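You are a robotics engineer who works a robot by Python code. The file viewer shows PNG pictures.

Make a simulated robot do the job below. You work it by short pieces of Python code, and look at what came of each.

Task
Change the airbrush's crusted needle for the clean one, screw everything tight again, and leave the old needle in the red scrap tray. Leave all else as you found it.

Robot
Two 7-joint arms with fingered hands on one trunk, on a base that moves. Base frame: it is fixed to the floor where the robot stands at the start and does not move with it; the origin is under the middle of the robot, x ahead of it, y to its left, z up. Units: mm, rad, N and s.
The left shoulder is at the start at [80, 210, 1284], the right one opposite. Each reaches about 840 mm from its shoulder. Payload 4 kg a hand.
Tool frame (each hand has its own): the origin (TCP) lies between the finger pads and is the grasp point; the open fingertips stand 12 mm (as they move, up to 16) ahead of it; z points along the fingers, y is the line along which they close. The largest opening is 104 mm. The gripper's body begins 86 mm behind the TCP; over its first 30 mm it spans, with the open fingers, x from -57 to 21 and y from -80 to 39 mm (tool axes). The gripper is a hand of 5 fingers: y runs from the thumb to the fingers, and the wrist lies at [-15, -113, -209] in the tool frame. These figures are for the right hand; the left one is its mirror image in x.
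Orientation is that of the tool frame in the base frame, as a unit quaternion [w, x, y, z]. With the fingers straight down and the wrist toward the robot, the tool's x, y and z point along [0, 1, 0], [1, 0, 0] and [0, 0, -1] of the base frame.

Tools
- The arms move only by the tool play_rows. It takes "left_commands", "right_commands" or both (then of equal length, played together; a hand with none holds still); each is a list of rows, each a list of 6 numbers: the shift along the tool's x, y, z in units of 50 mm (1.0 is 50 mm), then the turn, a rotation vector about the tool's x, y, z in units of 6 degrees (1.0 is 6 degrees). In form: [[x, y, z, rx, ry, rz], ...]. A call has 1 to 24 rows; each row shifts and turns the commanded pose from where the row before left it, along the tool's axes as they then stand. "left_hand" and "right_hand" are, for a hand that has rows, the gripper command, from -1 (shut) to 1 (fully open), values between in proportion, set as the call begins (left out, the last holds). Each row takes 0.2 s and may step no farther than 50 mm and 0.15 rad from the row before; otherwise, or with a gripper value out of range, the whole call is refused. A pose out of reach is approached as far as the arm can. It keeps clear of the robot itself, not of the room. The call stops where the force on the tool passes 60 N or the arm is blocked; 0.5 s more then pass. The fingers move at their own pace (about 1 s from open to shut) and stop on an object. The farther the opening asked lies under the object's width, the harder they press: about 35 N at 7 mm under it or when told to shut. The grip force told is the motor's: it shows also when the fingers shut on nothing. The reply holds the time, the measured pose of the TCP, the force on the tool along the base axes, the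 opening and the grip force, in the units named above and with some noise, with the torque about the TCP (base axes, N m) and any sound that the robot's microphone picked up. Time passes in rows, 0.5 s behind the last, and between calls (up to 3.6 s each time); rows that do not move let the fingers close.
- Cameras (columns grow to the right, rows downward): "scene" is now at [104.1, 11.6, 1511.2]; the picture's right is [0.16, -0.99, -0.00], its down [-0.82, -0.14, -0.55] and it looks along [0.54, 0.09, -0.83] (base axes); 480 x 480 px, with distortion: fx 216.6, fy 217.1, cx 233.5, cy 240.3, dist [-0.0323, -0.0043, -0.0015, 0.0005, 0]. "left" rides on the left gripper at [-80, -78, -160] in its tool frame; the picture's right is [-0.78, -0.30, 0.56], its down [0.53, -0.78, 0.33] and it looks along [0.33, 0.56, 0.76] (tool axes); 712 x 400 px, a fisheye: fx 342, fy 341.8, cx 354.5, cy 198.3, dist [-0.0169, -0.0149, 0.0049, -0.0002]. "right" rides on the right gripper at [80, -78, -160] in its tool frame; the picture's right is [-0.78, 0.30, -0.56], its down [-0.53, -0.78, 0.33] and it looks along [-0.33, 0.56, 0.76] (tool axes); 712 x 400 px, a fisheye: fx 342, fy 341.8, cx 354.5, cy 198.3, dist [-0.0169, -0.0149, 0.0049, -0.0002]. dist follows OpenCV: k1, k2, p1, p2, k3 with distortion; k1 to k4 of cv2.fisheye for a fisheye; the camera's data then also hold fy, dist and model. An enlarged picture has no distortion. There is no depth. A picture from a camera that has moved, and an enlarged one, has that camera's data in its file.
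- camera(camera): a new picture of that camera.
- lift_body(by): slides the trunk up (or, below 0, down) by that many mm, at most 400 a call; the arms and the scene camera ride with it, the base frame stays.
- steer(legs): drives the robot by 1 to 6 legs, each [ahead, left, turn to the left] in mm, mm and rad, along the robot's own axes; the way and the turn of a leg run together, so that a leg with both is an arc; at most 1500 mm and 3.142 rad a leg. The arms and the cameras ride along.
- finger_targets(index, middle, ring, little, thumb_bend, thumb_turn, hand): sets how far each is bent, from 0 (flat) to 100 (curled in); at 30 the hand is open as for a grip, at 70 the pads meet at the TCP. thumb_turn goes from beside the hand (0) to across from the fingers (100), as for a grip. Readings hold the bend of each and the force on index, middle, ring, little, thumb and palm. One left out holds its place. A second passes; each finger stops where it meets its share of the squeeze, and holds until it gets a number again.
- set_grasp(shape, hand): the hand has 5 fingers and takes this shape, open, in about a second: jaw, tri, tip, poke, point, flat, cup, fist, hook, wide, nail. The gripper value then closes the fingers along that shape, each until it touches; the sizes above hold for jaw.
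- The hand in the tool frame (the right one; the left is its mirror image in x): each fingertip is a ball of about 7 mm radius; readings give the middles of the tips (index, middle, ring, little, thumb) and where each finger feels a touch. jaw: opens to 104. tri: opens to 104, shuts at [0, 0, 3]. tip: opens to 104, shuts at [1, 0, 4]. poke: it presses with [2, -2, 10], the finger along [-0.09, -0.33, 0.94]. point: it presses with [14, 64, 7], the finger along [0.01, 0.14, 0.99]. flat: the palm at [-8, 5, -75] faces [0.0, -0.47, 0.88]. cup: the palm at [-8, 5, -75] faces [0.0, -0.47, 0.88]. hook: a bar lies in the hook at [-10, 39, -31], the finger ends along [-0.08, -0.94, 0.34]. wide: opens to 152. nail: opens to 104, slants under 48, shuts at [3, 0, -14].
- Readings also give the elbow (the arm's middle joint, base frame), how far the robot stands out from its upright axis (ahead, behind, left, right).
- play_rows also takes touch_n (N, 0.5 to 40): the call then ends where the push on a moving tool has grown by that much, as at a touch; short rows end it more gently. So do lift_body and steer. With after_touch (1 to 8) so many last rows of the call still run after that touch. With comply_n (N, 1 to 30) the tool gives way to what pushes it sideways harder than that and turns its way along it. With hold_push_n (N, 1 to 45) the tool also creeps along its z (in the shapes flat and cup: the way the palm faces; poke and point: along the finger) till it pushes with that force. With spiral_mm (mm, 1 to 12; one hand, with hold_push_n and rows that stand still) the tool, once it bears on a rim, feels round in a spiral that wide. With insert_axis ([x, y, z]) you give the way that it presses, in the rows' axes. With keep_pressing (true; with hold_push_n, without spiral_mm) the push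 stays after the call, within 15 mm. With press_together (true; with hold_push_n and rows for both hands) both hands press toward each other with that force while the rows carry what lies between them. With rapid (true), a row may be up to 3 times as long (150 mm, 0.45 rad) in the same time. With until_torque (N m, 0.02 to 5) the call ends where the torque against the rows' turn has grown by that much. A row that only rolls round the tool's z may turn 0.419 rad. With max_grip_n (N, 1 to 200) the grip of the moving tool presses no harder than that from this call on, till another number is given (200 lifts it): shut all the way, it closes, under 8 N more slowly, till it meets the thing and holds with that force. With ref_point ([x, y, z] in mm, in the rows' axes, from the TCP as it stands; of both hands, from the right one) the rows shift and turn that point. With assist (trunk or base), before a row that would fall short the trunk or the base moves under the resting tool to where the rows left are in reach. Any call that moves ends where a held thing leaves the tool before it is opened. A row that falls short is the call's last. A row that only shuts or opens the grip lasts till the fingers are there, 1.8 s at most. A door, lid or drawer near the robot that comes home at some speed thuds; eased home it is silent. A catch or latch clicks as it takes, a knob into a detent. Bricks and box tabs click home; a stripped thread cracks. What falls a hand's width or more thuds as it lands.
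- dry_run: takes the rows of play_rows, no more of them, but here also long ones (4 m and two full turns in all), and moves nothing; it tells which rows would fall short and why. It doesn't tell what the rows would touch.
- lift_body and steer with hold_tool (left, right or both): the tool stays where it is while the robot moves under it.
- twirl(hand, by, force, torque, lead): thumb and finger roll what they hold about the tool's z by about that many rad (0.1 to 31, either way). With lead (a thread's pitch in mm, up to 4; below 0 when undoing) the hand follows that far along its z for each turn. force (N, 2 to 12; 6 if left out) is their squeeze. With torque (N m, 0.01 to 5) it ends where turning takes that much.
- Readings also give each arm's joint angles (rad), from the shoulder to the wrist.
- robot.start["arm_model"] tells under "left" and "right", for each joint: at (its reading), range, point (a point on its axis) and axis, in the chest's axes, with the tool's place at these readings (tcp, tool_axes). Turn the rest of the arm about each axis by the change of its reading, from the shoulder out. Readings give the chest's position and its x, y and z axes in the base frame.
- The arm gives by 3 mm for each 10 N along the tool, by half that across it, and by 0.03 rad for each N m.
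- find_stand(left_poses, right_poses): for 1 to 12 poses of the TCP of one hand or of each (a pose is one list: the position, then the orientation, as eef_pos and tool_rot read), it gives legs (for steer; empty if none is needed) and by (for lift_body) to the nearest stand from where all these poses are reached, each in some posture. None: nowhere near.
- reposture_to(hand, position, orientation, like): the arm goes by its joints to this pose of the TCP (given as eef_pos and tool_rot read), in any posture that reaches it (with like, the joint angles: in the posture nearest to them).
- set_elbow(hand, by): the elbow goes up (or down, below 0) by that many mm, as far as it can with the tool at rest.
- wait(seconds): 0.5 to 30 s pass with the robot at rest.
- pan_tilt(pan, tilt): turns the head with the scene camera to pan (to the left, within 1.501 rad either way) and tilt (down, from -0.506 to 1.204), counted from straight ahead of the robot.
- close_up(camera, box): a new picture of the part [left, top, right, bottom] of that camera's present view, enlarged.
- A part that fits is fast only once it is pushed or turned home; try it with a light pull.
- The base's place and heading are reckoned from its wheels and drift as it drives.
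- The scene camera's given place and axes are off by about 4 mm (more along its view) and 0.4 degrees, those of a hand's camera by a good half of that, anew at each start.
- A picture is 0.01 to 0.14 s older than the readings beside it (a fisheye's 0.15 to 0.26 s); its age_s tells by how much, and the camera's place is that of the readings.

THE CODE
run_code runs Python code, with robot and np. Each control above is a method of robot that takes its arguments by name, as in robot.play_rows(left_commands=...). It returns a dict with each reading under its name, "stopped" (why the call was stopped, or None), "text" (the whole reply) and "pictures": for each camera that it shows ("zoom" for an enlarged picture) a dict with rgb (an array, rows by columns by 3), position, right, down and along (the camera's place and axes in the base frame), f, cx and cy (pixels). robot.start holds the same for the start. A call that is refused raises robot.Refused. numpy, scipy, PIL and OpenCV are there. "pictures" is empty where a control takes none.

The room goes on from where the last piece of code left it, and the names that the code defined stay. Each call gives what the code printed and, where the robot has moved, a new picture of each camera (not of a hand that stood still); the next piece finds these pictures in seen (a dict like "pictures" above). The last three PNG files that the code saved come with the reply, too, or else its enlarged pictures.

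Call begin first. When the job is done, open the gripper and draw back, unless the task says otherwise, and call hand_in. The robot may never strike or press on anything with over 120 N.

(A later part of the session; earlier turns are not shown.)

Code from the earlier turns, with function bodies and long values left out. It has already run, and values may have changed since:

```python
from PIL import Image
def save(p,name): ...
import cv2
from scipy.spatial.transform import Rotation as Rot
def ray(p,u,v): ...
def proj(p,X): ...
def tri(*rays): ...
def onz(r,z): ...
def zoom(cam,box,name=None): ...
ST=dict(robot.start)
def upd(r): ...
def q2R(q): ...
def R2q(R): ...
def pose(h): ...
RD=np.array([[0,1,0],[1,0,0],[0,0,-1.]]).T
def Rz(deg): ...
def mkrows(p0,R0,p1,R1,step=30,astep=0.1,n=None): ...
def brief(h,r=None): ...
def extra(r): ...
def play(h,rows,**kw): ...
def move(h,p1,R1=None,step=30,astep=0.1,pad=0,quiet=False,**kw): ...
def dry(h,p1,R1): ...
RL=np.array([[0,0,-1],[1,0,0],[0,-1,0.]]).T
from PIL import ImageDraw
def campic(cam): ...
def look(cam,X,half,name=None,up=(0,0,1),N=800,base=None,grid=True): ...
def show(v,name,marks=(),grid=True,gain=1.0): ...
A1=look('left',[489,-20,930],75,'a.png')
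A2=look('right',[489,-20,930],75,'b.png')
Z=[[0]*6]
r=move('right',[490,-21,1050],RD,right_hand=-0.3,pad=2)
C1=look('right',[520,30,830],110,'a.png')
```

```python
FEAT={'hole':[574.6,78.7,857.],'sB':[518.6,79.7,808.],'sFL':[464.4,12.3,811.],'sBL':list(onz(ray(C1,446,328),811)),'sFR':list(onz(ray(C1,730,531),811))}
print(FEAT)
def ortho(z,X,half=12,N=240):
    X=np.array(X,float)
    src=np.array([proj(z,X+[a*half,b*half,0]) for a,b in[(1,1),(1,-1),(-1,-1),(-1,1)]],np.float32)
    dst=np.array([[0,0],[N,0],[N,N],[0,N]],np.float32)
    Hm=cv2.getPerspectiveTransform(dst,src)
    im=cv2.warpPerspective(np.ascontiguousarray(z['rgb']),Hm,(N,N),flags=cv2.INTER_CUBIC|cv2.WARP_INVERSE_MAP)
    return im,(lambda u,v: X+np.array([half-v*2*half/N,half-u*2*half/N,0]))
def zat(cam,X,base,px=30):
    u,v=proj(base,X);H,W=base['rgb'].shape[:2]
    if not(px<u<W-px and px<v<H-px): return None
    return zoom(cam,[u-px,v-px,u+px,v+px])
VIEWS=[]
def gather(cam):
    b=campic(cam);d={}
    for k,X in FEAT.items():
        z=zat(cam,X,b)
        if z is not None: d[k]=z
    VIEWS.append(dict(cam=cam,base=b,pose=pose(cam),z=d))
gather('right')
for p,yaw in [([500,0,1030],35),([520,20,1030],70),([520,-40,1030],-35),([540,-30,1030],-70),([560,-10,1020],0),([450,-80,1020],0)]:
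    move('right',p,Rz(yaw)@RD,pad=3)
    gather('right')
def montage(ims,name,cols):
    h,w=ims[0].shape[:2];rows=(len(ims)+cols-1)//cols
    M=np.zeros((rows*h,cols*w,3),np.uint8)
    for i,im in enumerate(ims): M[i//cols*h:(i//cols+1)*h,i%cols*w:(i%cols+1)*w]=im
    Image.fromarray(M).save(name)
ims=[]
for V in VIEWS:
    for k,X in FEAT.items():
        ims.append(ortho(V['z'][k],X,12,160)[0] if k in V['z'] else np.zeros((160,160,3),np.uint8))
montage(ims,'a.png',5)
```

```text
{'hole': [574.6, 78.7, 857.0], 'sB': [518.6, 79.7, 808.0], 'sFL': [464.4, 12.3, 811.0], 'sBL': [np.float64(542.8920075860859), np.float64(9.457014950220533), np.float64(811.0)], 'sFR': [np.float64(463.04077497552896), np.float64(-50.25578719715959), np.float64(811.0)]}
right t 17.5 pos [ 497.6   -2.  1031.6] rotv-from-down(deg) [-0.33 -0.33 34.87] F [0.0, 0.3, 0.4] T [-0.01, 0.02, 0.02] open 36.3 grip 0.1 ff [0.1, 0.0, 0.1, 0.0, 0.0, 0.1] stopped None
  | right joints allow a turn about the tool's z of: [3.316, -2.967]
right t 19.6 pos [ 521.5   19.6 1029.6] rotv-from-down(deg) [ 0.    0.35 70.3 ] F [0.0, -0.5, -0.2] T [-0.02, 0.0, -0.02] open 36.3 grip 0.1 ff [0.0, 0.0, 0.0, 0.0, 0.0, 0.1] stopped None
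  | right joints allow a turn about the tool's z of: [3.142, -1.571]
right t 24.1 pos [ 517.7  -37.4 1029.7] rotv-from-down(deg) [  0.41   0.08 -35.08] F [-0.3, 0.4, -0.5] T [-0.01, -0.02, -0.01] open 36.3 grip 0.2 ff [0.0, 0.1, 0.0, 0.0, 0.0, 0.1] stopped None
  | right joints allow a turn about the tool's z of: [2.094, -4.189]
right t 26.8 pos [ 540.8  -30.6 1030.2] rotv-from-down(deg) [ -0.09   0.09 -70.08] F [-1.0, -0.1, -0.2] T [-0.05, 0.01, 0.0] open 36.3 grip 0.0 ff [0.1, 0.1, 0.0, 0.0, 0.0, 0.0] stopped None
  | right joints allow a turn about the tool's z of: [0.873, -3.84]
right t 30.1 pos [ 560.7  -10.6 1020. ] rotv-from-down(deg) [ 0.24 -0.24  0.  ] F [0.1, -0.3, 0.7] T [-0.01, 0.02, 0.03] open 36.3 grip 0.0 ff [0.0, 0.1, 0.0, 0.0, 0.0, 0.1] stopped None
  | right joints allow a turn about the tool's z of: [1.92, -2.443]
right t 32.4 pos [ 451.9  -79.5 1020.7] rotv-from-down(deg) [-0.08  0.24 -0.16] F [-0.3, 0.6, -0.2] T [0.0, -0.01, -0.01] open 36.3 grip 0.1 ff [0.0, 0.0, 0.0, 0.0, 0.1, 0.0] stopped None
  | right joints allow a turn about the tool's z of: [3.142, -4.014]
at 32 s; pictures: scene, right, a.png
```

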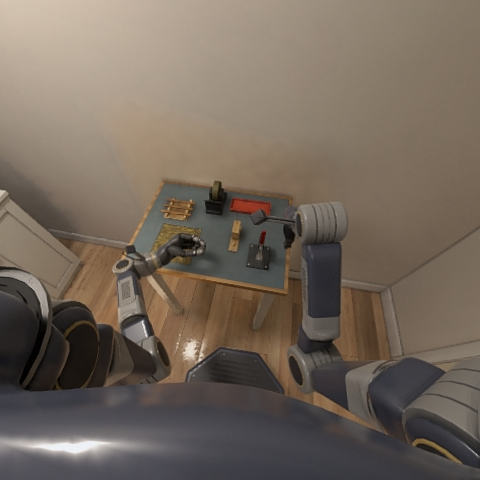

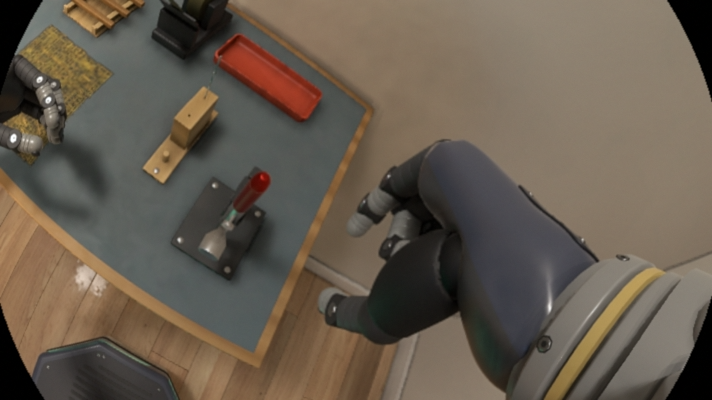

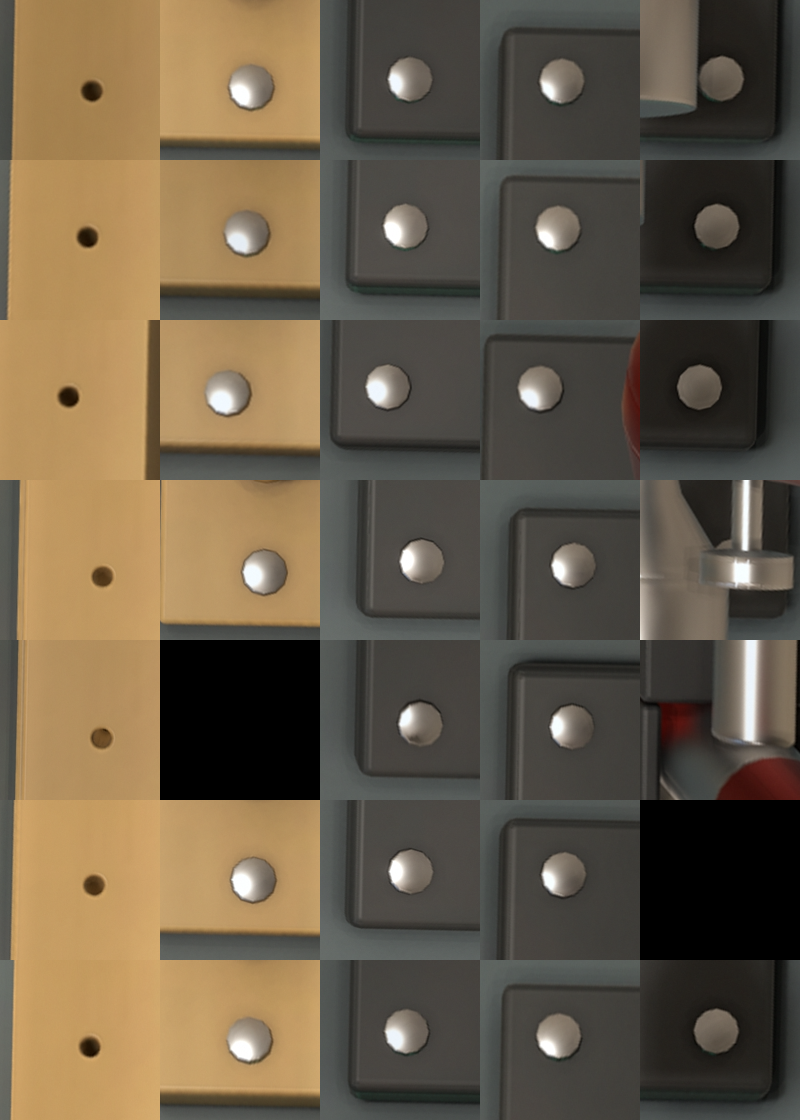

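```python
from scipy.optimize import least_squares, minimize
from scipy.ndimage import map_coordinates, gaussian_filter
def circfit(im,r0,guess=None,search=45,rr=0.12):
    g=gaussian_filter(im.astype(float),(1.2,1.2,0));gy,gx=np.gradient(g,axis=(0,1))
    th=np.linspace(0,2*np.pi,72,endpoint=False);c,s=np.cos(th),np.sin(th)
    def sc(p):
        xs=p[0]+p[2]*c;ys=p[1]+p[2]*s;t=0
        for k in range(3):
            t=t+(map_coordinates(gx[...,k],[ys,xs],order=1)*c+map_coordinates(gy[...,k],[ys,xs],order=1)*s)**2
        return -np.mean(t**0.25)
    N=im.shape[0]
    if guess is None: guess=(N/2,N/2)
    best=min(((sc([x,y,r0]),x,y) for x in np.arange(guess[0]-search,guess[0]+search+1,3) for y in np.arange(guess[1]-search,guess[1]+search+1,3)))
    o=minimize(lambda p:sc(p)+(100 if abs(p[2]/r0-1)>rr else 0),[best[1],best[2],r0],method='Nelder-Mead',options=dict(initial_simplex=np.array([best[1],best[2],r0])+np.vstack([np.zeros(3),np.eye(3)*1.5])))
    return o.x,-o.fun
RAD={'hole':1.55}
OBS=[];ims=[]
for i,V in enumerate(VIEWS):
    for k,X in FEAT.items():
        if k not in V['z'] or (k=='sFR' and i in(3,4)): ims.append(np.zeros((240,240,3),np.uint8));continue
        im,back=ortho(V['z'][k],X,12,240)
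        c,s=circfit(im,RAD.get(k,3.35)*10,search=39)
        P=back(c[0],c[1]);z=V['z'][k]
        d=P-z['position'];dc=np.array([d@z['right'],d@z['down'],d@z['along']]);dc/=np.linalg.norm(dc)
        OBS.append(dict(k=k,i=i,cam=V['cam'],C=np.array(z['position']),Rc=np.array([z['right'],z['down'],z['along']]).T,dc=dc))
        im=im.copy();cv2.circle(im,(int(c[0]*16),int(c[1]*16)),int(c[2]*16),(0,255,0),1,cv2.LINE_AA,4);ims.append(im)
montage([cv2.resize(i,(160,160)) for i in ims],'a.png',5)
def calib(OBS,cams=('right',)):
    keys=sorted(set(o['k'] for o in OBS))
    def res(x):
        out=[]
        for o in OBS:
            j=cams.index(o['cam'])*6
            X=x[6*len(cams)+3*keys.index(o['k']):][:3]
            C=o['C']+o['Rc']@x[j:j+3];Rc=o['Rc']@Rot.from_rotvec(x[j+3:j+6]/1000).as_matrix()
            d=Rc.T@(X-C);out+=list((d-o['dc']*(d@o['dc']))/0.3)
        for j in range(len(cams)): out+=list(x[6*j:6*j+3]/2.5)+list(x[6*j+3:6*j+6]/4)
        return np.array(out)
    x0=np.concatenate([np.zeros(6*len(cams))]+[FEAT[k] for k in keys])
    s=least_squares(res,x0);sd=np.sqrt(np.diag(np.linalg.inv(s.jac.T@s.jac)))
    for j,c in enumerate(cams): print(c,s.x[6*j:6*j+6],'sd',sd[6*j:6*j+6])
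    for n,k in enumerate(keys): print(k,s.x[6*len(cams)+3*n:][:3],sd[6*len(cams)+3*n:][:3])
    e=np.linalg.norm(s.fun[:3*len(OBS)].reshape(-1,3),axis=1)*0.3
    print('res',e)
    return {c:s.x[6*j:6*j+6] for j,c in enumerate(cams)},{k:s.x[6*len(cams)+3*n:][:3] for n,k in enumerate(keys)}
CAL,FE=calib(OBS)
```

```text
right [-2.25  2.16 -0.75  0.48  0.85  7.5 ] sd [1.58 1.2  1.95 2.21 2.43 1.62]
hole [572.6   78.   855.81] [0.28 0.24 2.54]
sB [516.75  79.04 809.41] [0.26 0.22 2.66]
sBL [542.26  10.46 809.08] [0.19 0.15 2.56]
sFL [464.08  12.54 808.68] [0.15 0.15 2.54]
sFR [461.46 -47.8  813.19] [0.34 0.32 2.98]
res [0.87 1.05 1.08 0.89 0.8  0.77 0.66 0.51 0.59 0.67 0.78 0.44 0.6  0.72 0.4  0.66 0.61 0.7  0.7  0.7  0.91 0.88 0.34 0.52 0.43 0.36 0.32 0.24 0.75 0.57 0.42]
at 32 s; pictures: a.png
```

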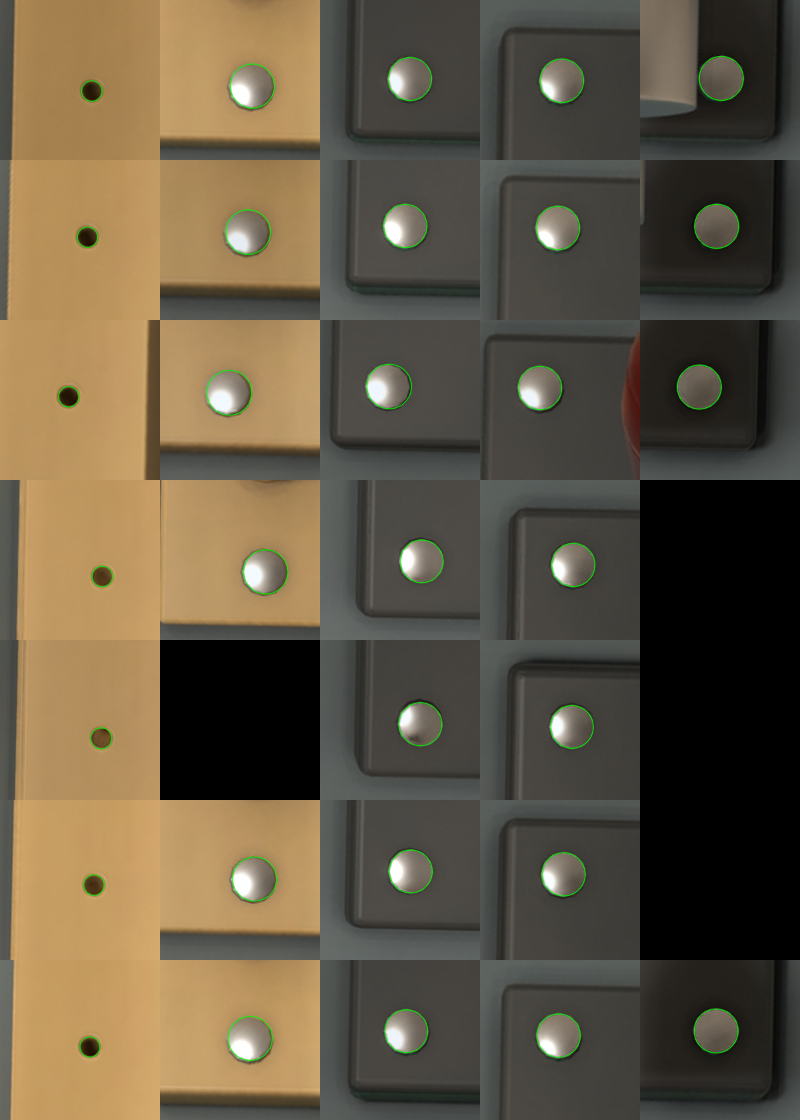

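```python
def fix(p,cam):
    if cam not in CAL or p.get('fixed'): return p
    p=dict(p);x=CAL[cam];Rc=np.array([p['right'],p['down'],p['along']]).T
    p['raw']=(np.array(p['position']),Rc.copy())
    p['position']=np.array(p['position'])+Rc@x[:3];Rc=Rc@Rot.from_rotvec(x[3:]/1000).as_matrix()
    p['right'],p['down'],p['along']=Rc.T;p['fixed']=True
    return p
def campic(cam): return fix(robot.camera(camera=cam)['pictures'][cam],cam)
def zoom(cam,box,name=None):
    p=fix(robot.close_up(camera=cam,box=[int(round(b)) for b in box])['pictures']['zoom'],cam)
    if name: save(p,name)
    return p
def look(cam,X,half,name=None,up=(0,0,1),N=800,base=None,grid=True,marks=(),gain=1.0):
    p=base if base is not None else campic(cam)
    X=np.array(X,float);C=np.array(p['position'],float)
    a=X-C;D=np.linalg.norm(a);a/=D
    rt=np.cross(a,np.array(up,float));rt/=np.linalg.norm(rt);dn=np.cross(a,rt)
    pts=np.array([proj(p,X+half*(i*rt+j*dn)) for i,j in[(-1,0),(1,0),(0,1),(0,-1),(.75,.75),(-.75,.75),(.75,-.75),(-.75,-.75)]])
    H,W=p['rgb'].shape[:2]
    lo=np.maximum(np.floor(pts.min(0)),0);hi=np.minimum(np.ceil(pts.max(0)),[W,H])
    z=zoom(cam,[lo[0],lo[1],hi[0],hi[1]])
    f=N/2*D/half
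    v=dict(position=np.array(z['position'],float),right=rt,down=dn,along=a,f=f,cx=N/2,cy=N/2)
    Kv=np.array([[f,0,N/2],[0,f,N/2],[0,0,1]]);Kz=np.array([[z['f'],0,z['cx']],[0,z['f'],z['cy']],[0,0,1]])
    Hm=Kz@np.array([z['right'],z['down'],z['along']])@np.array([rt,dn,a]).T@np.linalg.inv(Kv)
    v['rgb']=cv2.warpPerspective(np.ascontiguousarray(z['rgb']),Hm,(N,N),flags=cv2.INTER_CUBIC|cv2.WARP_INVERSE_MAP)
    v['mmpp']=D/f; v['z']=z; v['cam']=cam
    if cam!='scene': v['pose']=pose(cam)
    if name: show(v,name,marks=marks,grid=grid,gain=gain)
    return v
def goto(h,p,R=None,tol=0.4,it=3,**kw):
    move(h,p,R,quiet=True,**kw)
    for i in range(it):
        if ST['stopped']: break
        pp,RR=pose(h)
        if np.linalg.norm(pp-p)<tol: break
        move(h,p,R,quiet=True)
    brief(h)
H1=look('right',[490,-21,960],35,'a.png')
goto('right',[490,-21,1000],RD)
H2=look('right',[490,-21,980],35,'b.png')
H3=look('left',[490,-21,980],45,'c.png')
```

```text
right t 35.0 pos [489.9 -19.9 999.7] rotv-from-down(deg) [ 0.32  0.16 -0.16] F [0.4, 0.5, 0.8] T [-0.01, 0.0, 0.02] open 36.3 grip 0.1 ff [0.0, 0.1, 0.0, 0.0, 0.0, 0.0] stopped None
at 35 s; pictures: scene, right, a.png, b.png, c.png
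```

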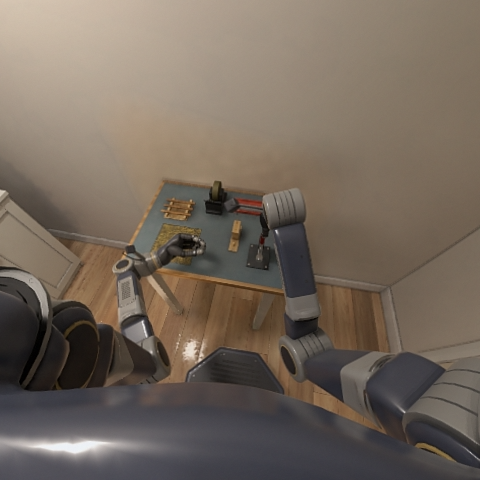

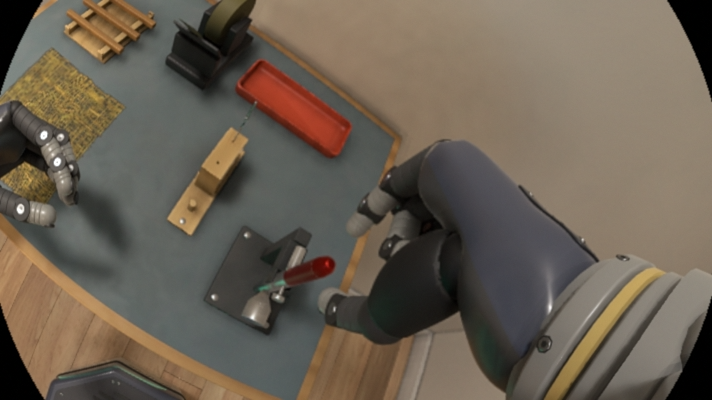

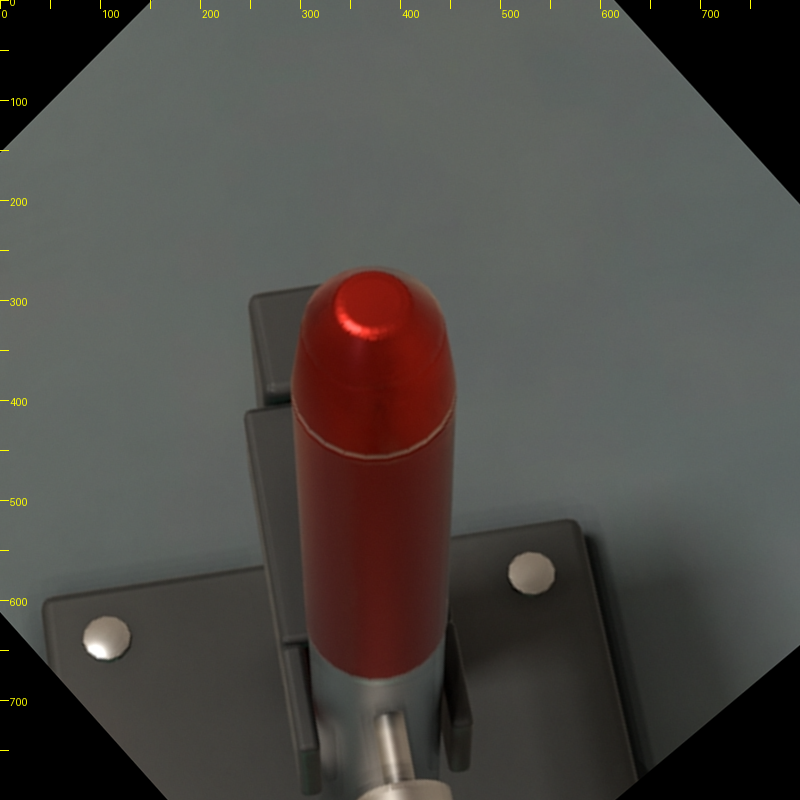

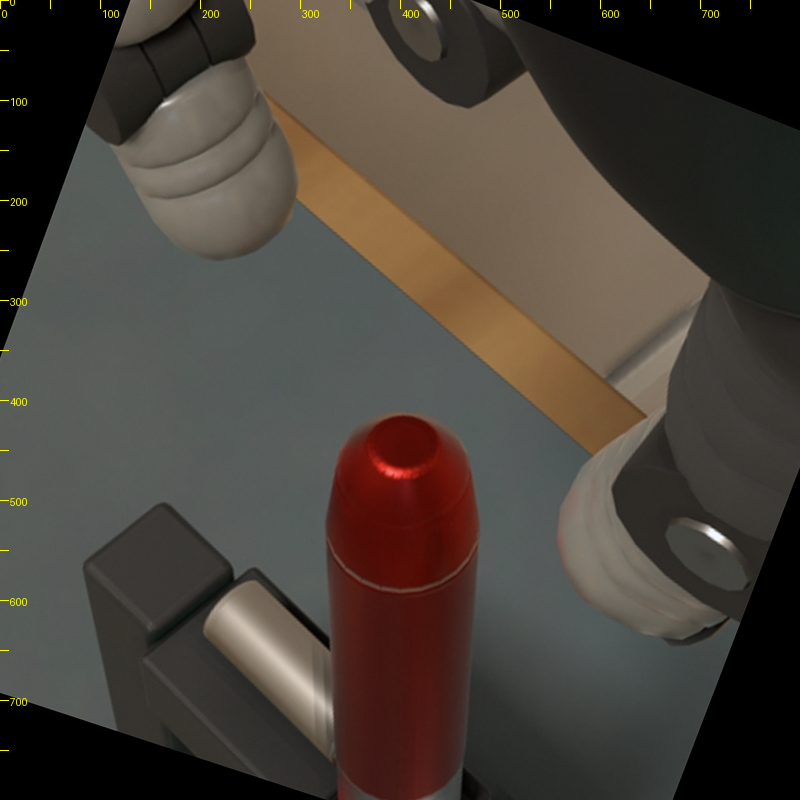

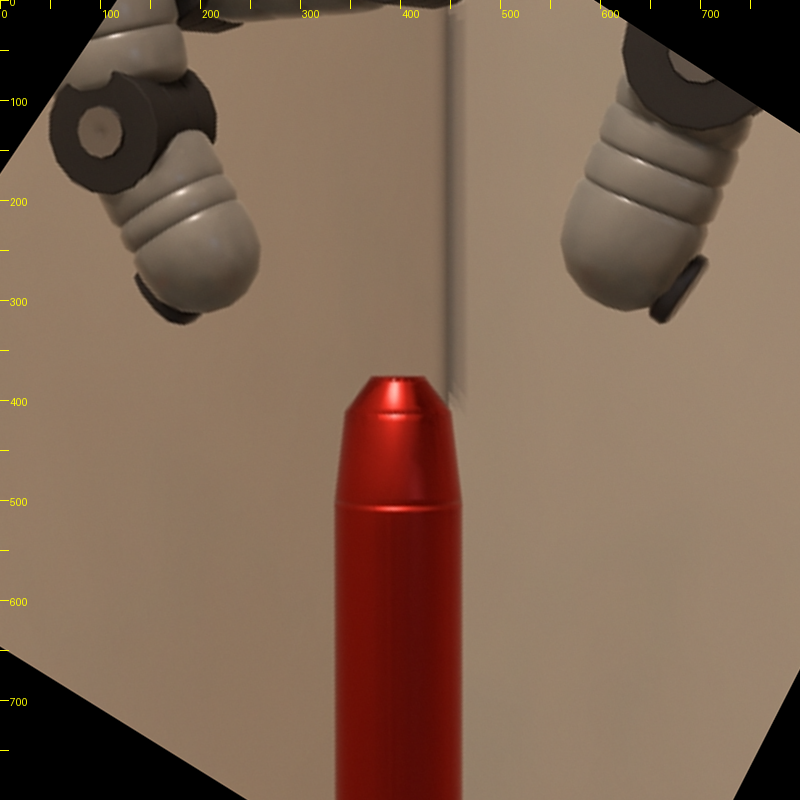

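```python
print('top R,R',tri(ray(H1,373,302),ray(H2,403,443)))
print('top R,R,L',tri(ray(H1,373,302),ray(H2,403,443),ray(H3,398,377)))
print('top R2,L',tri(ray(H2,403,443),ray(H3,398,377)))
print('index',tri(ray(H2,221,184),ray(H3,198,251)))
print('thumb',tri(ray(H2,640,535),ray(H3,628,243)))
p,R=pose('right');print([p+R@np.array(t) for t in ST['right_fingertips']])
print(ST['right_fingertips'])
```

```text
top R,R (array([487.  , -18.04, 981.01]), [0.76, 0.76])
top R,R,L (array([487.37, -17.58, 982.06]), [0.68, 1.47, 1.68])
top R2,L (array([487.16, -16.7 , 982.38]), [1.49, 1.49])
index (array([511.1 , -17.91, 995.99]), [2.18, 2.18])
thumb (array([461.36, -17.11, 997.4 ]), [0.96, 0.96])
[array([514.49, -19.74, 994.93]), array([ 486.6 ,  -29.95, 1046.15]), array([ 483.09,  -45.5 , 1055.48]), array([ 482.27,  -56.53, 1061.22]), array([463.29, -20.21, 996.97])]
[[0.2, 24.6, 4.7], [-9.8, -3.4, -46.5], [-25.3, -6.9, -55.9], [-36.3, -7.7, -61.7], [-0.4, -26.6, 2.8]]
at 35 s; pictures: none, as the robot has not moved
```

```python
goto('right',[490.5,-19.6,980],RD,right_hand=-0.45)
move('right',[490.5,-19.6,966],RD,step=5,touch_n=3)
G1=look('right',[488,-18,960],30,'a.png')
G2=look('left',[488,-18,950],50,'b.png')
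```

```text
right t 37.7 pos [489.9 -19.6 978.2] rotv-from-down(deg) [-0.24 -0.08 -0.16] F [-0.3, 1.2, 0.3] T [-0.03, -0.04, 0.01] open 27.1 grip 0.1 ff [0.0, 0.0, 0.0, 0.0, 0.1, 0.0] stopped None
right t 38.7 pos [491.3 -18.6 966. ] rotv-from-down(deg) [0.32 0.16 0.4 ] F [0.3, -0.5, -0.1] T [-0.02, 0.03, -0.02] open 27.1 grip 0.0 ff [0.0, 0.0, 0.1, 0.0, 0.1, 0.1] stopped None
  | right joints allow a turn about the tool's z of: [2.793, -3.665]
at 39 s; pictures: scene, right, a.png, b.png
```

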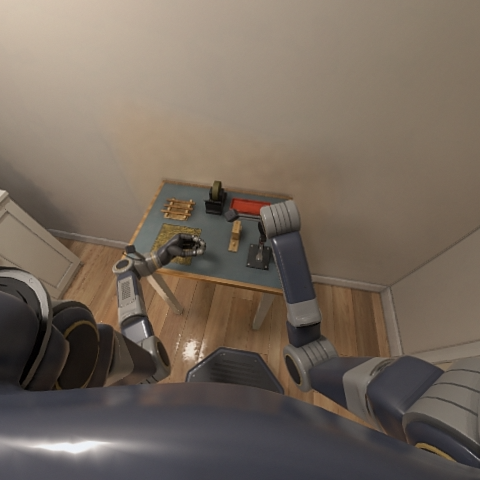

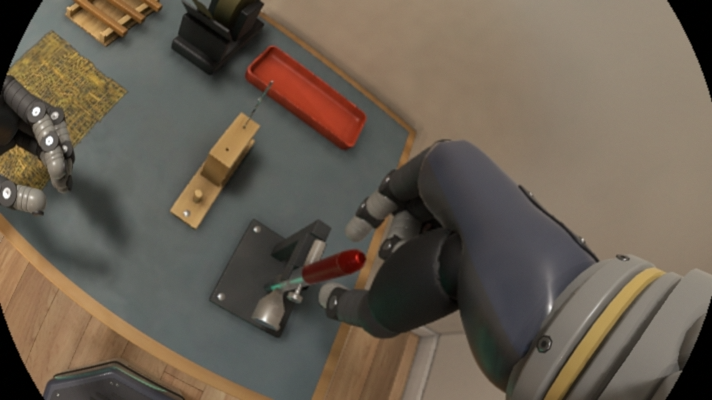

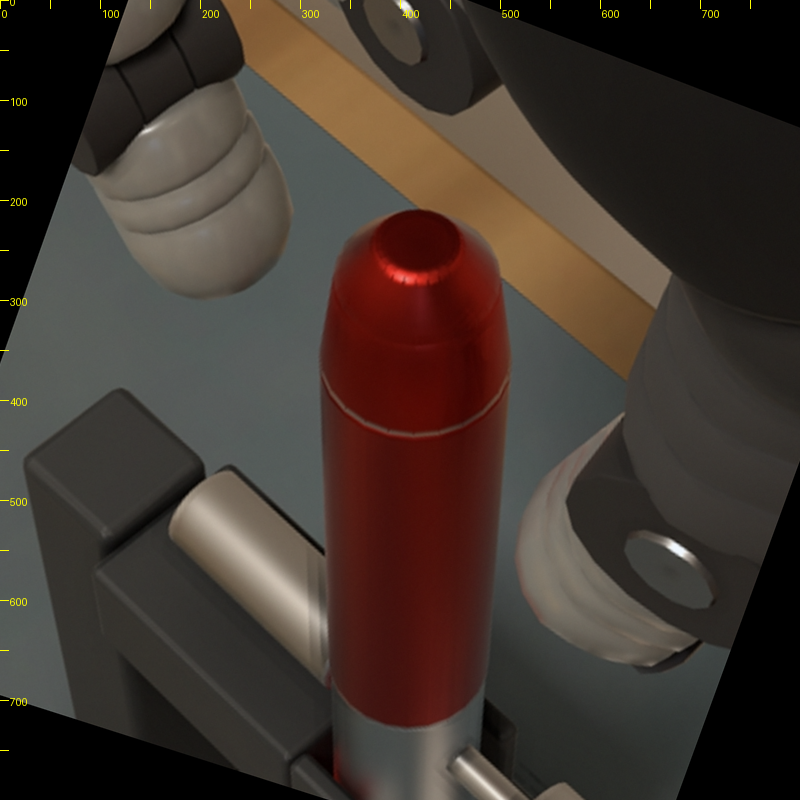

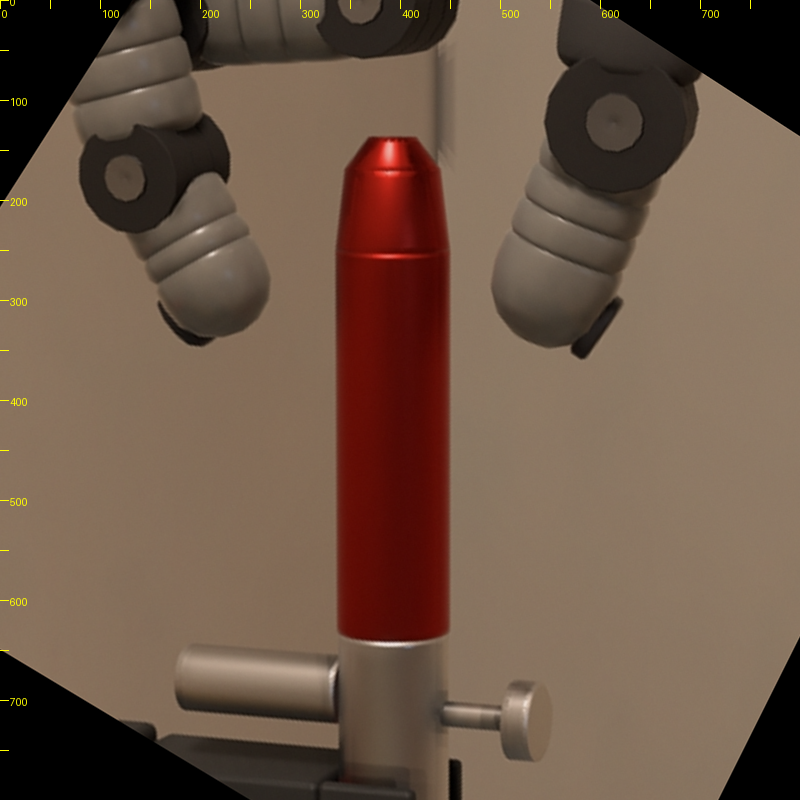

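```python
def rel(h,d,drot=(0,0,0),n=1,pad=1,quiet=False,**kw):
    p,R=pose(h)
    rv=R.T@np.radians(np.array(drot,float))
    rows=mkrows(p,R,p+np.array(d,float),R@Rot.from_rotvec(rv).as_matrix(),n=n)+[[0]*6]*pad
    r=play(h,rows,**kw)
    if not quiet: brief(h);extra2(r)
    return r
def extra2(r):
    for l in r['text'].split('\n'):
        k=l.split(':')[0]
        if (k.startswith('left_') or k.startswith('right_')) and 'touch' not in k and 'mean' not in k: continue
        if k in('time','trunk travel left (down, up)','robot x, y, heading','stands out','chest position','chest axes','head pan, tilt') or 'joints allow' in k: continue
        print('  |',l)
for i in range(4):
    r=upd(robot.wait(seconds=0.5));print(r['right_eef_pos'],r['right_tool_rot'],r['right_contact_force'],r['right_fingertips'][0],r['right_fingertips'][4])
rel('right',[-1.3,-0.8,-1.5],pad=2,right_hand=-0.58)
G1=look('right',[488,-18,960],30,'a.png')
G2=look('left',[488,-18,950],50,'b.png')
```

```text
[491.4, -19.0, 966.3] [-0.003, 0.704, 0.71, 0.0] [-0.1, 0.6, -0.6] [0.3, 22.2, 4.1] [0.1, -23.2, 2.7]
[491.5, -18.9, 966.4] [-0.003, 0.704, 0.71, 0.001] [-0.5, 0.0, 0.5] [0.3, 22.2, 4.1] [0.1, -23.2, 2.7]
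[491.5, -18.9, 966.4] [-0.003, 0.704, 0.71, 0.0] [-0.2, 0.9, 0.4] [0.3, 22.2, 4.1] [0.1, -23.2, 2.7]
[491.5, -18.9, 966.4] [-0.003, 0.704, 0.71, 0.0] [-0.3, 0.0, -0.4] [0.3, 22.2, 4.1] [0.1, -23.2, 2.7]
right t 41.8 pos [490.2 -19.3 965.1] rotv-from-down(deg) [0.24 0.24 0.49] F [-0.9, 0.1, -0.1] T [0.02, -0.02, -0.01] open 21.9 grip 0.0 ff [0.0, 0.0, 0.0, 0.0, 0.1, 0.0] stopped None
  | left_mean force: [-0.11, 0.33, -0.02]
  | right_mean force: [-0.13, -0.27, 0.04]
at 42 s; pictures: scene, right, a.png, b.png
```

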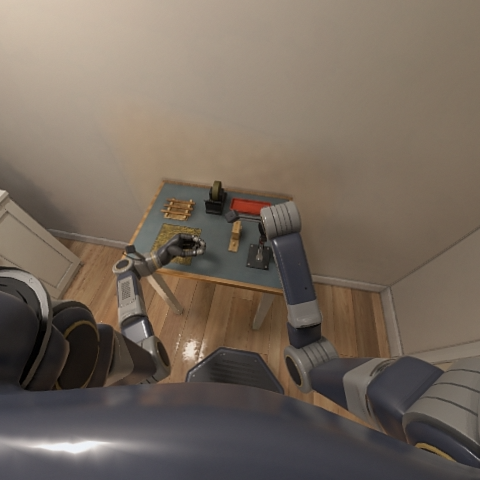

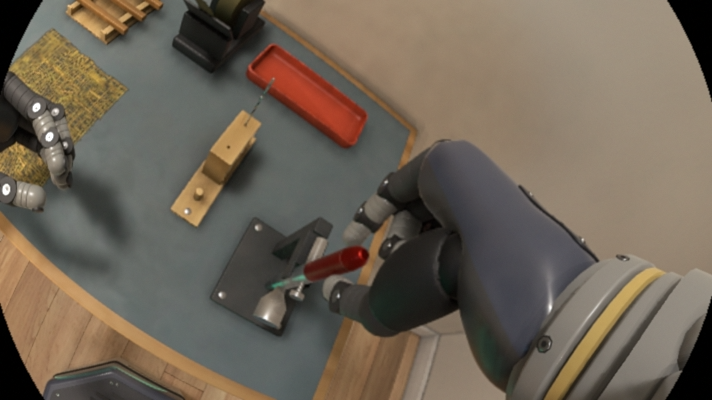

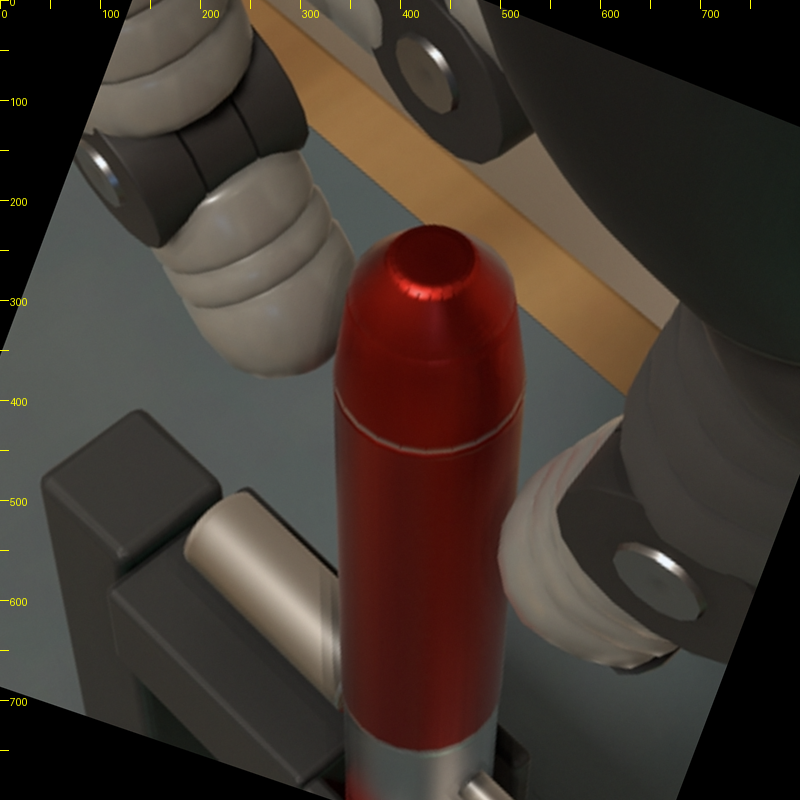

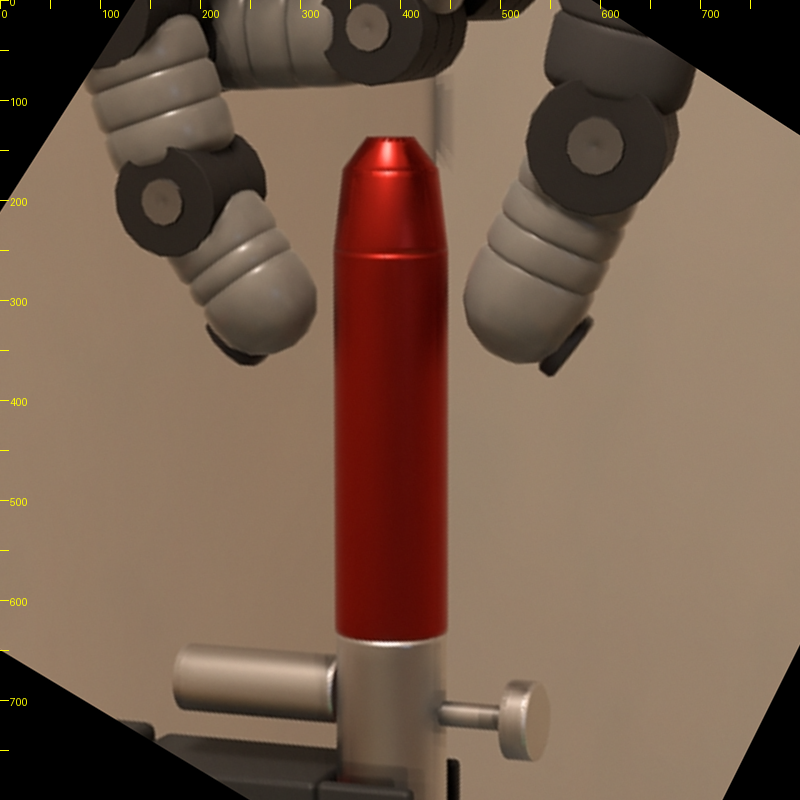

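```python
P_HANDLE=pose('right');
r=upd(robot.twirl(hand='right',by=-6.3,force=8,lead=-0.75));brief('right');extra2(r);print(r['right_fingertips'])
G1=look('right',[488,-18,960],30,'a.png')
G2=look('left',[488,-18,950],50,'b.png')
```

```text
right t 75.2 pos [501.7 -21.2 969.3] rotv-from-down(deg) [ 0.98  0.65 24.08] F [0.8, -1.7, 0.0] T [0.0, -0.01, 0.02] open 0.2 grip 3.8 ff [5.1, 0.1, 0.0, 0.0, 4.7, 0.1] stopped the grip shut on nothing
  | left_mean force: [0.09, -0.03, -0.2]
  | right_mean force: [1.5, -1.68, 0.05]
  | right_touch: [[4.0, -4.4, 3.3], -, -, -, [1.6, -12.7, 2.3]]
  | fingers rolled: -4.311
  | strokes: 3
  | stopped: the grip shut on nothing
[[2.9, 0.9, 3.7], [-8.5, -2.4, -55.5], [-24.3, -4.7, -63.1], [-36.6, -5.7, -68.4], [-2.8, -18.2, 3.2]]
at 75 s; pictures: scene, right, a.png, b.png
```

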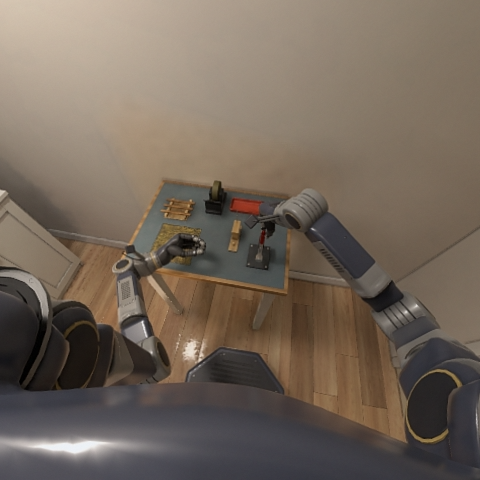

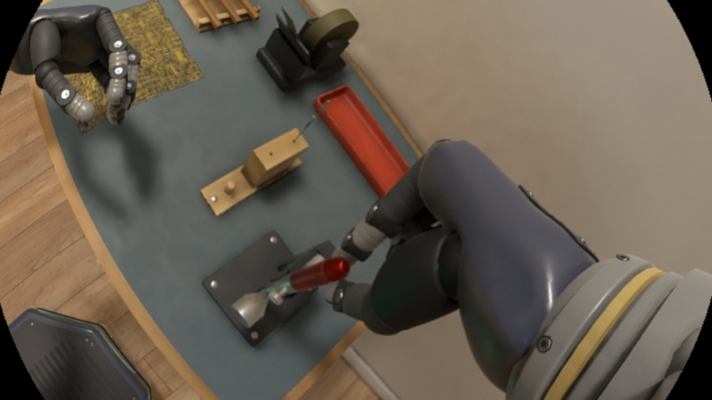

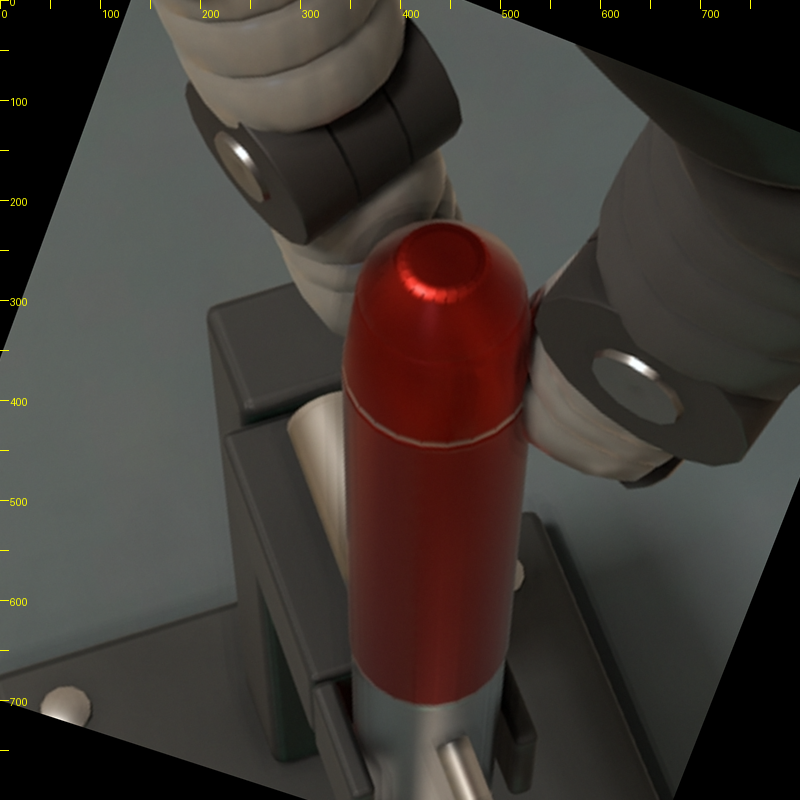

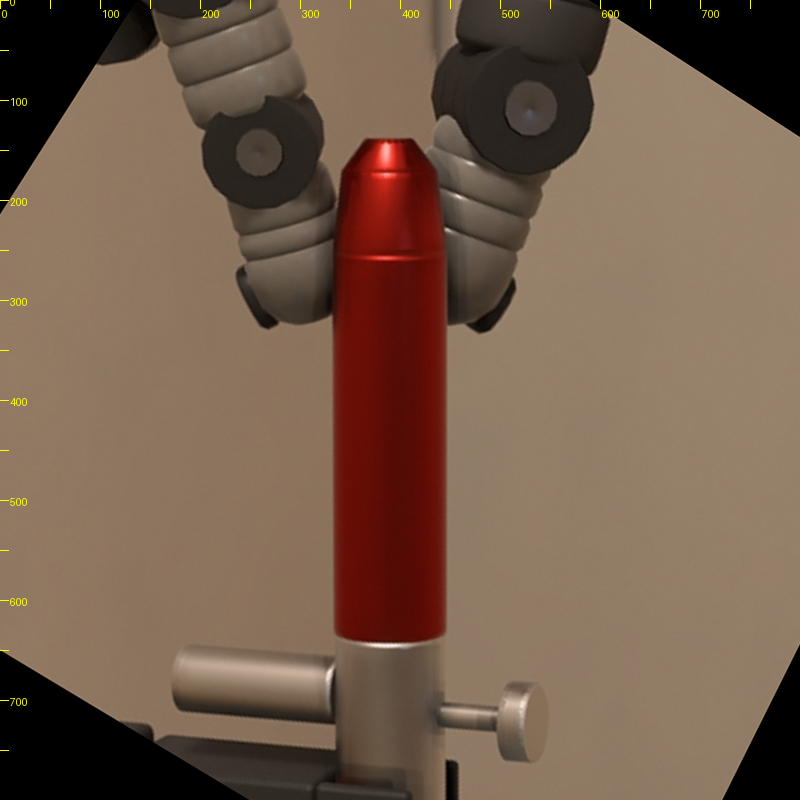

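```python
r=play('right',Z*4,right_hand=-0.15);brief('right');print(r['right_fingertips'])
move('right',[490.3,-19.4,970],Rz(24)@RD,step=6)
move('right',[490.3,-19.4,1030],Rz(0)@RD,step=15)
r=upd(robot.set_grasp(shape='tri',hand='right'))
for g in (-0.3,-0.55,-0.75):
    r=play('right',Z*3,right_hand=g)
    print(g,r['right_fingertips'],r['right_opening'],r['right_bend'])
print(r['right_joint angles'],r['right_elbow'])
G1=look('right',pose('right')[0],35,'a.png')
G2=look('left',[488,-18,1020],70,'b.png')
```

```text
right t 77.2 pos [501.2 -21.  968.8] rotv-from-down(deg) [ 0.98  0.82 24.08] F [-0.2, 0.1, 0.4] T [0.0, 0.0, 0.02] open 44.9 grip 0.0 ff [0.0, 0.1, 0.0, 0.1, 0.1, 0.0] stopped None
[[0.6, 29.9, 4.1], [-9.0, -4.9, -46.7], [-24.9, -6.8, -56.5], [-36.7, -7.4, -62.2], [0.3, -30.5, 3.3]]
right t 78.1 pos [491.8 -19.9 970.5] rotv-from-down(deg) [ 0.08 -0.08 23.92] F [-0.2, -0.8, 0.6] T [-0.01, -0.03, 0.0] open 44.9 grip 0.0 ff [0.0, 0.1, 0.0, 0.0, 0.1, 0.0] stopped None
  | right joints allow a turn about the tool's z of: [1.047, -3.316]
right t 79.5 pos [ 488.9  -16.7 1030.6] rotv-from-down(deg) [ 0.08 -0.08 -0.32] F [1.1, 0.2, 0.2] T [-0.04, 0.02, 0.02] open 44.9 grip 0.0 ff [0.0, 0.1, 0.0, 0.0, 0.1, 0.0] stopped None
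  | right joints allow a turn about the tool's z of: [0.349, -3.84]
-0.3 [[9.1, 25.1, 3.6], [-8.9, 24.9, 4.1], [-24.9, -6.8, -56.5], [-36.7, -7.4, -62.2], [0.7, -26.2, 3.6]] 35.9 [56.0, 56.0, 95.0, 96.0, 56.0, 100.0]
-0.55 [[8.1, 17.5, 4.9], [-8.6, 18.9, 4.4], [-24.9, -6.8, -56.5], [-36.7, -7.4, -62.2], [0.1, -18.3, 3.3]] 22.5 [62.0, 61.0, 95.0, 96.0, 62.0, 100.0]
-0.75 [[7.8, 13.4, 4.0], [-9.3, 13.7, 3.5], [-24.9, -6.8, -56.5], [-36.7, -7.4, -62.2], [-0.1, -14.2, 2.7]] 11.2 [65.0, 65.0, 95.0, 96.0, 65.0, 100.0]
[0.215, 0.866, -1.07, 1.791, 0.264, -1.778, 0.974] [293.7, -276.9, 1080.6]
at 85 s; pictures: scene, right, a.png, b.png
```

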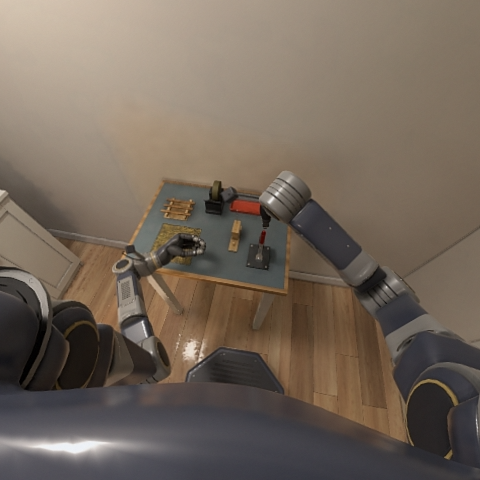

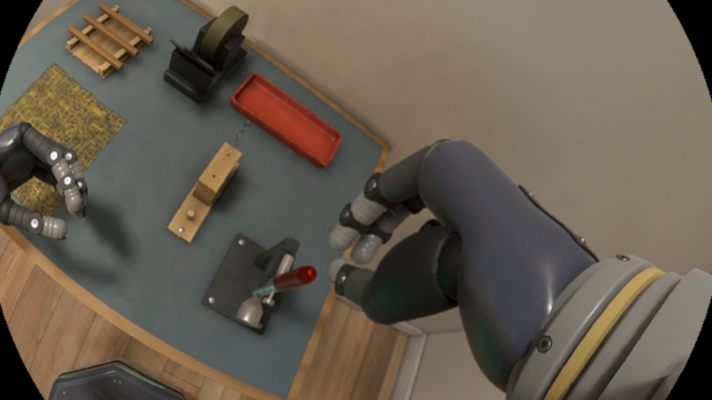

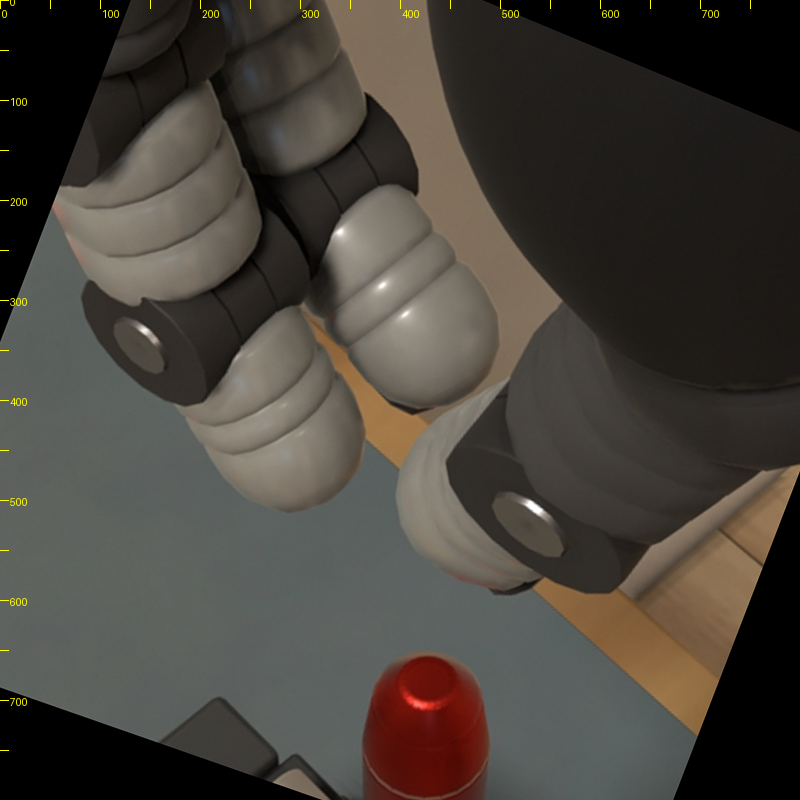

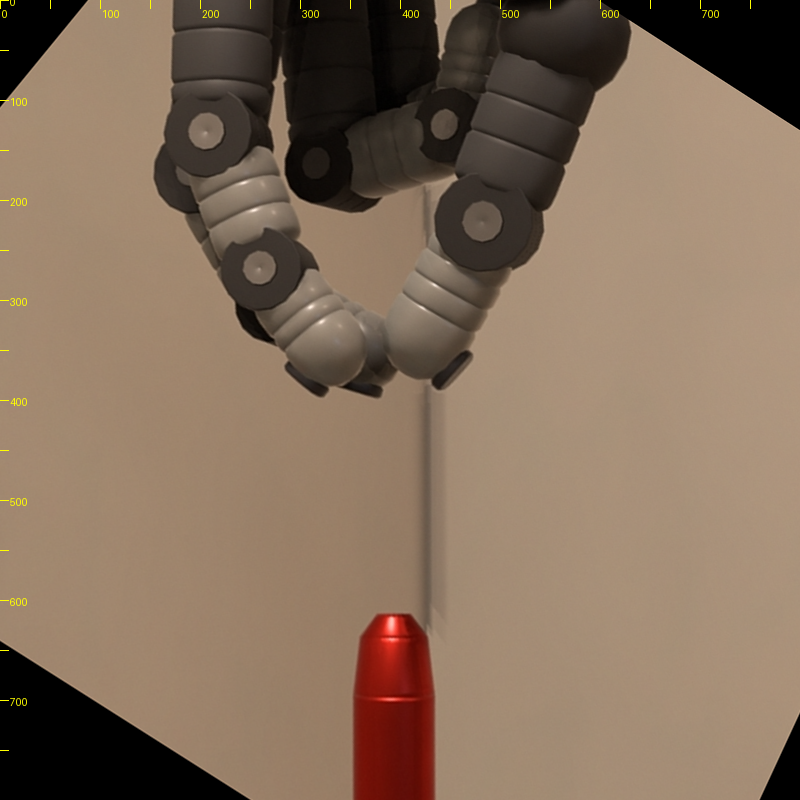

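```python
r=upd(robot.wait(seconds=0.5));brief('right');print(r['right_fingertips'],r['right_bend'])
G2=look('left',[488,-18,1020],70,'c.png')
def goto(h,p,R=None,tol=0.4,it=3,quiet=False,**kw):
    p=np.array(p,float)
    move(h,p,R,quiet=True,pad=2,**kw)
    for i in range(it):
        if ST['stopped']: break
        pp,RR=pose(h)
        if np.linalg.norm(pp-p)<tol: break
        move(h,pp+0.8*(p-pp),None,quiet=True,pad=2)
    if not quiet: brief(h)
goto('right',[490.0,-19.0,1000],Rz(-40)@RD,right_hand=-0.4)
print(ST['right_fingertips'],ST['right_joint angles'],[l for l in ST['text'].split('\n') if 'allow' in l])
G1=look('right',[488,-18,985],35,'a.png')
G2=look('left',[488,-18,985],50,'b.png')
```

```text
right t 85.8 pos [ 488.8  -17.1 1030.3] rotv-from-down(deg) [-0.08 -0.08 -0.16] F [-0.2, -1.0, 0.2] T [-0.04, -0.01, -0.03] open 12.1 grip 0.1 ff [0.1, 0.1, 0.0, 0.0, 0.1, 0.0] stopped None
[[7.8, 13.4, 4.0], [-9.3, 13.7, 3.5], [-24.9, -6.8, -56.5], [-36.7, -7.4, -62.2], [-0.3, -14.4, 2.4]] [65.0, 65.0, 95.0, 96.0, 65.0, 100.0]
right t 89.7 pos [489.6 -20.2 999.7] rotv-from-down(deg) [  0.08  -0.08 -39.95] F [0.0, -0.1, 0.9] T [0.01, 0.01, -0.02] open 29.8 grip 0.1 ff [0.1, 0.0, 0.0, 0.0, 0.0, 0.0] stopped None
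[[7.7, 22.4, 3.5], [-8.2, 22.9, 4.4], [-24.9, -6.8, -56.5], [-36.7, -7.4, -62.2], [-0.4, -23.4, 3.3]] [0.066, 1.089, -1.314, 1.525, 0.428, -2.012, 1.829] ["right joints allow a turn about the tool's z of: [1.396, -4.363]"]
at 90 s; pictures: scene, right, c.png, a.png, b.png
```

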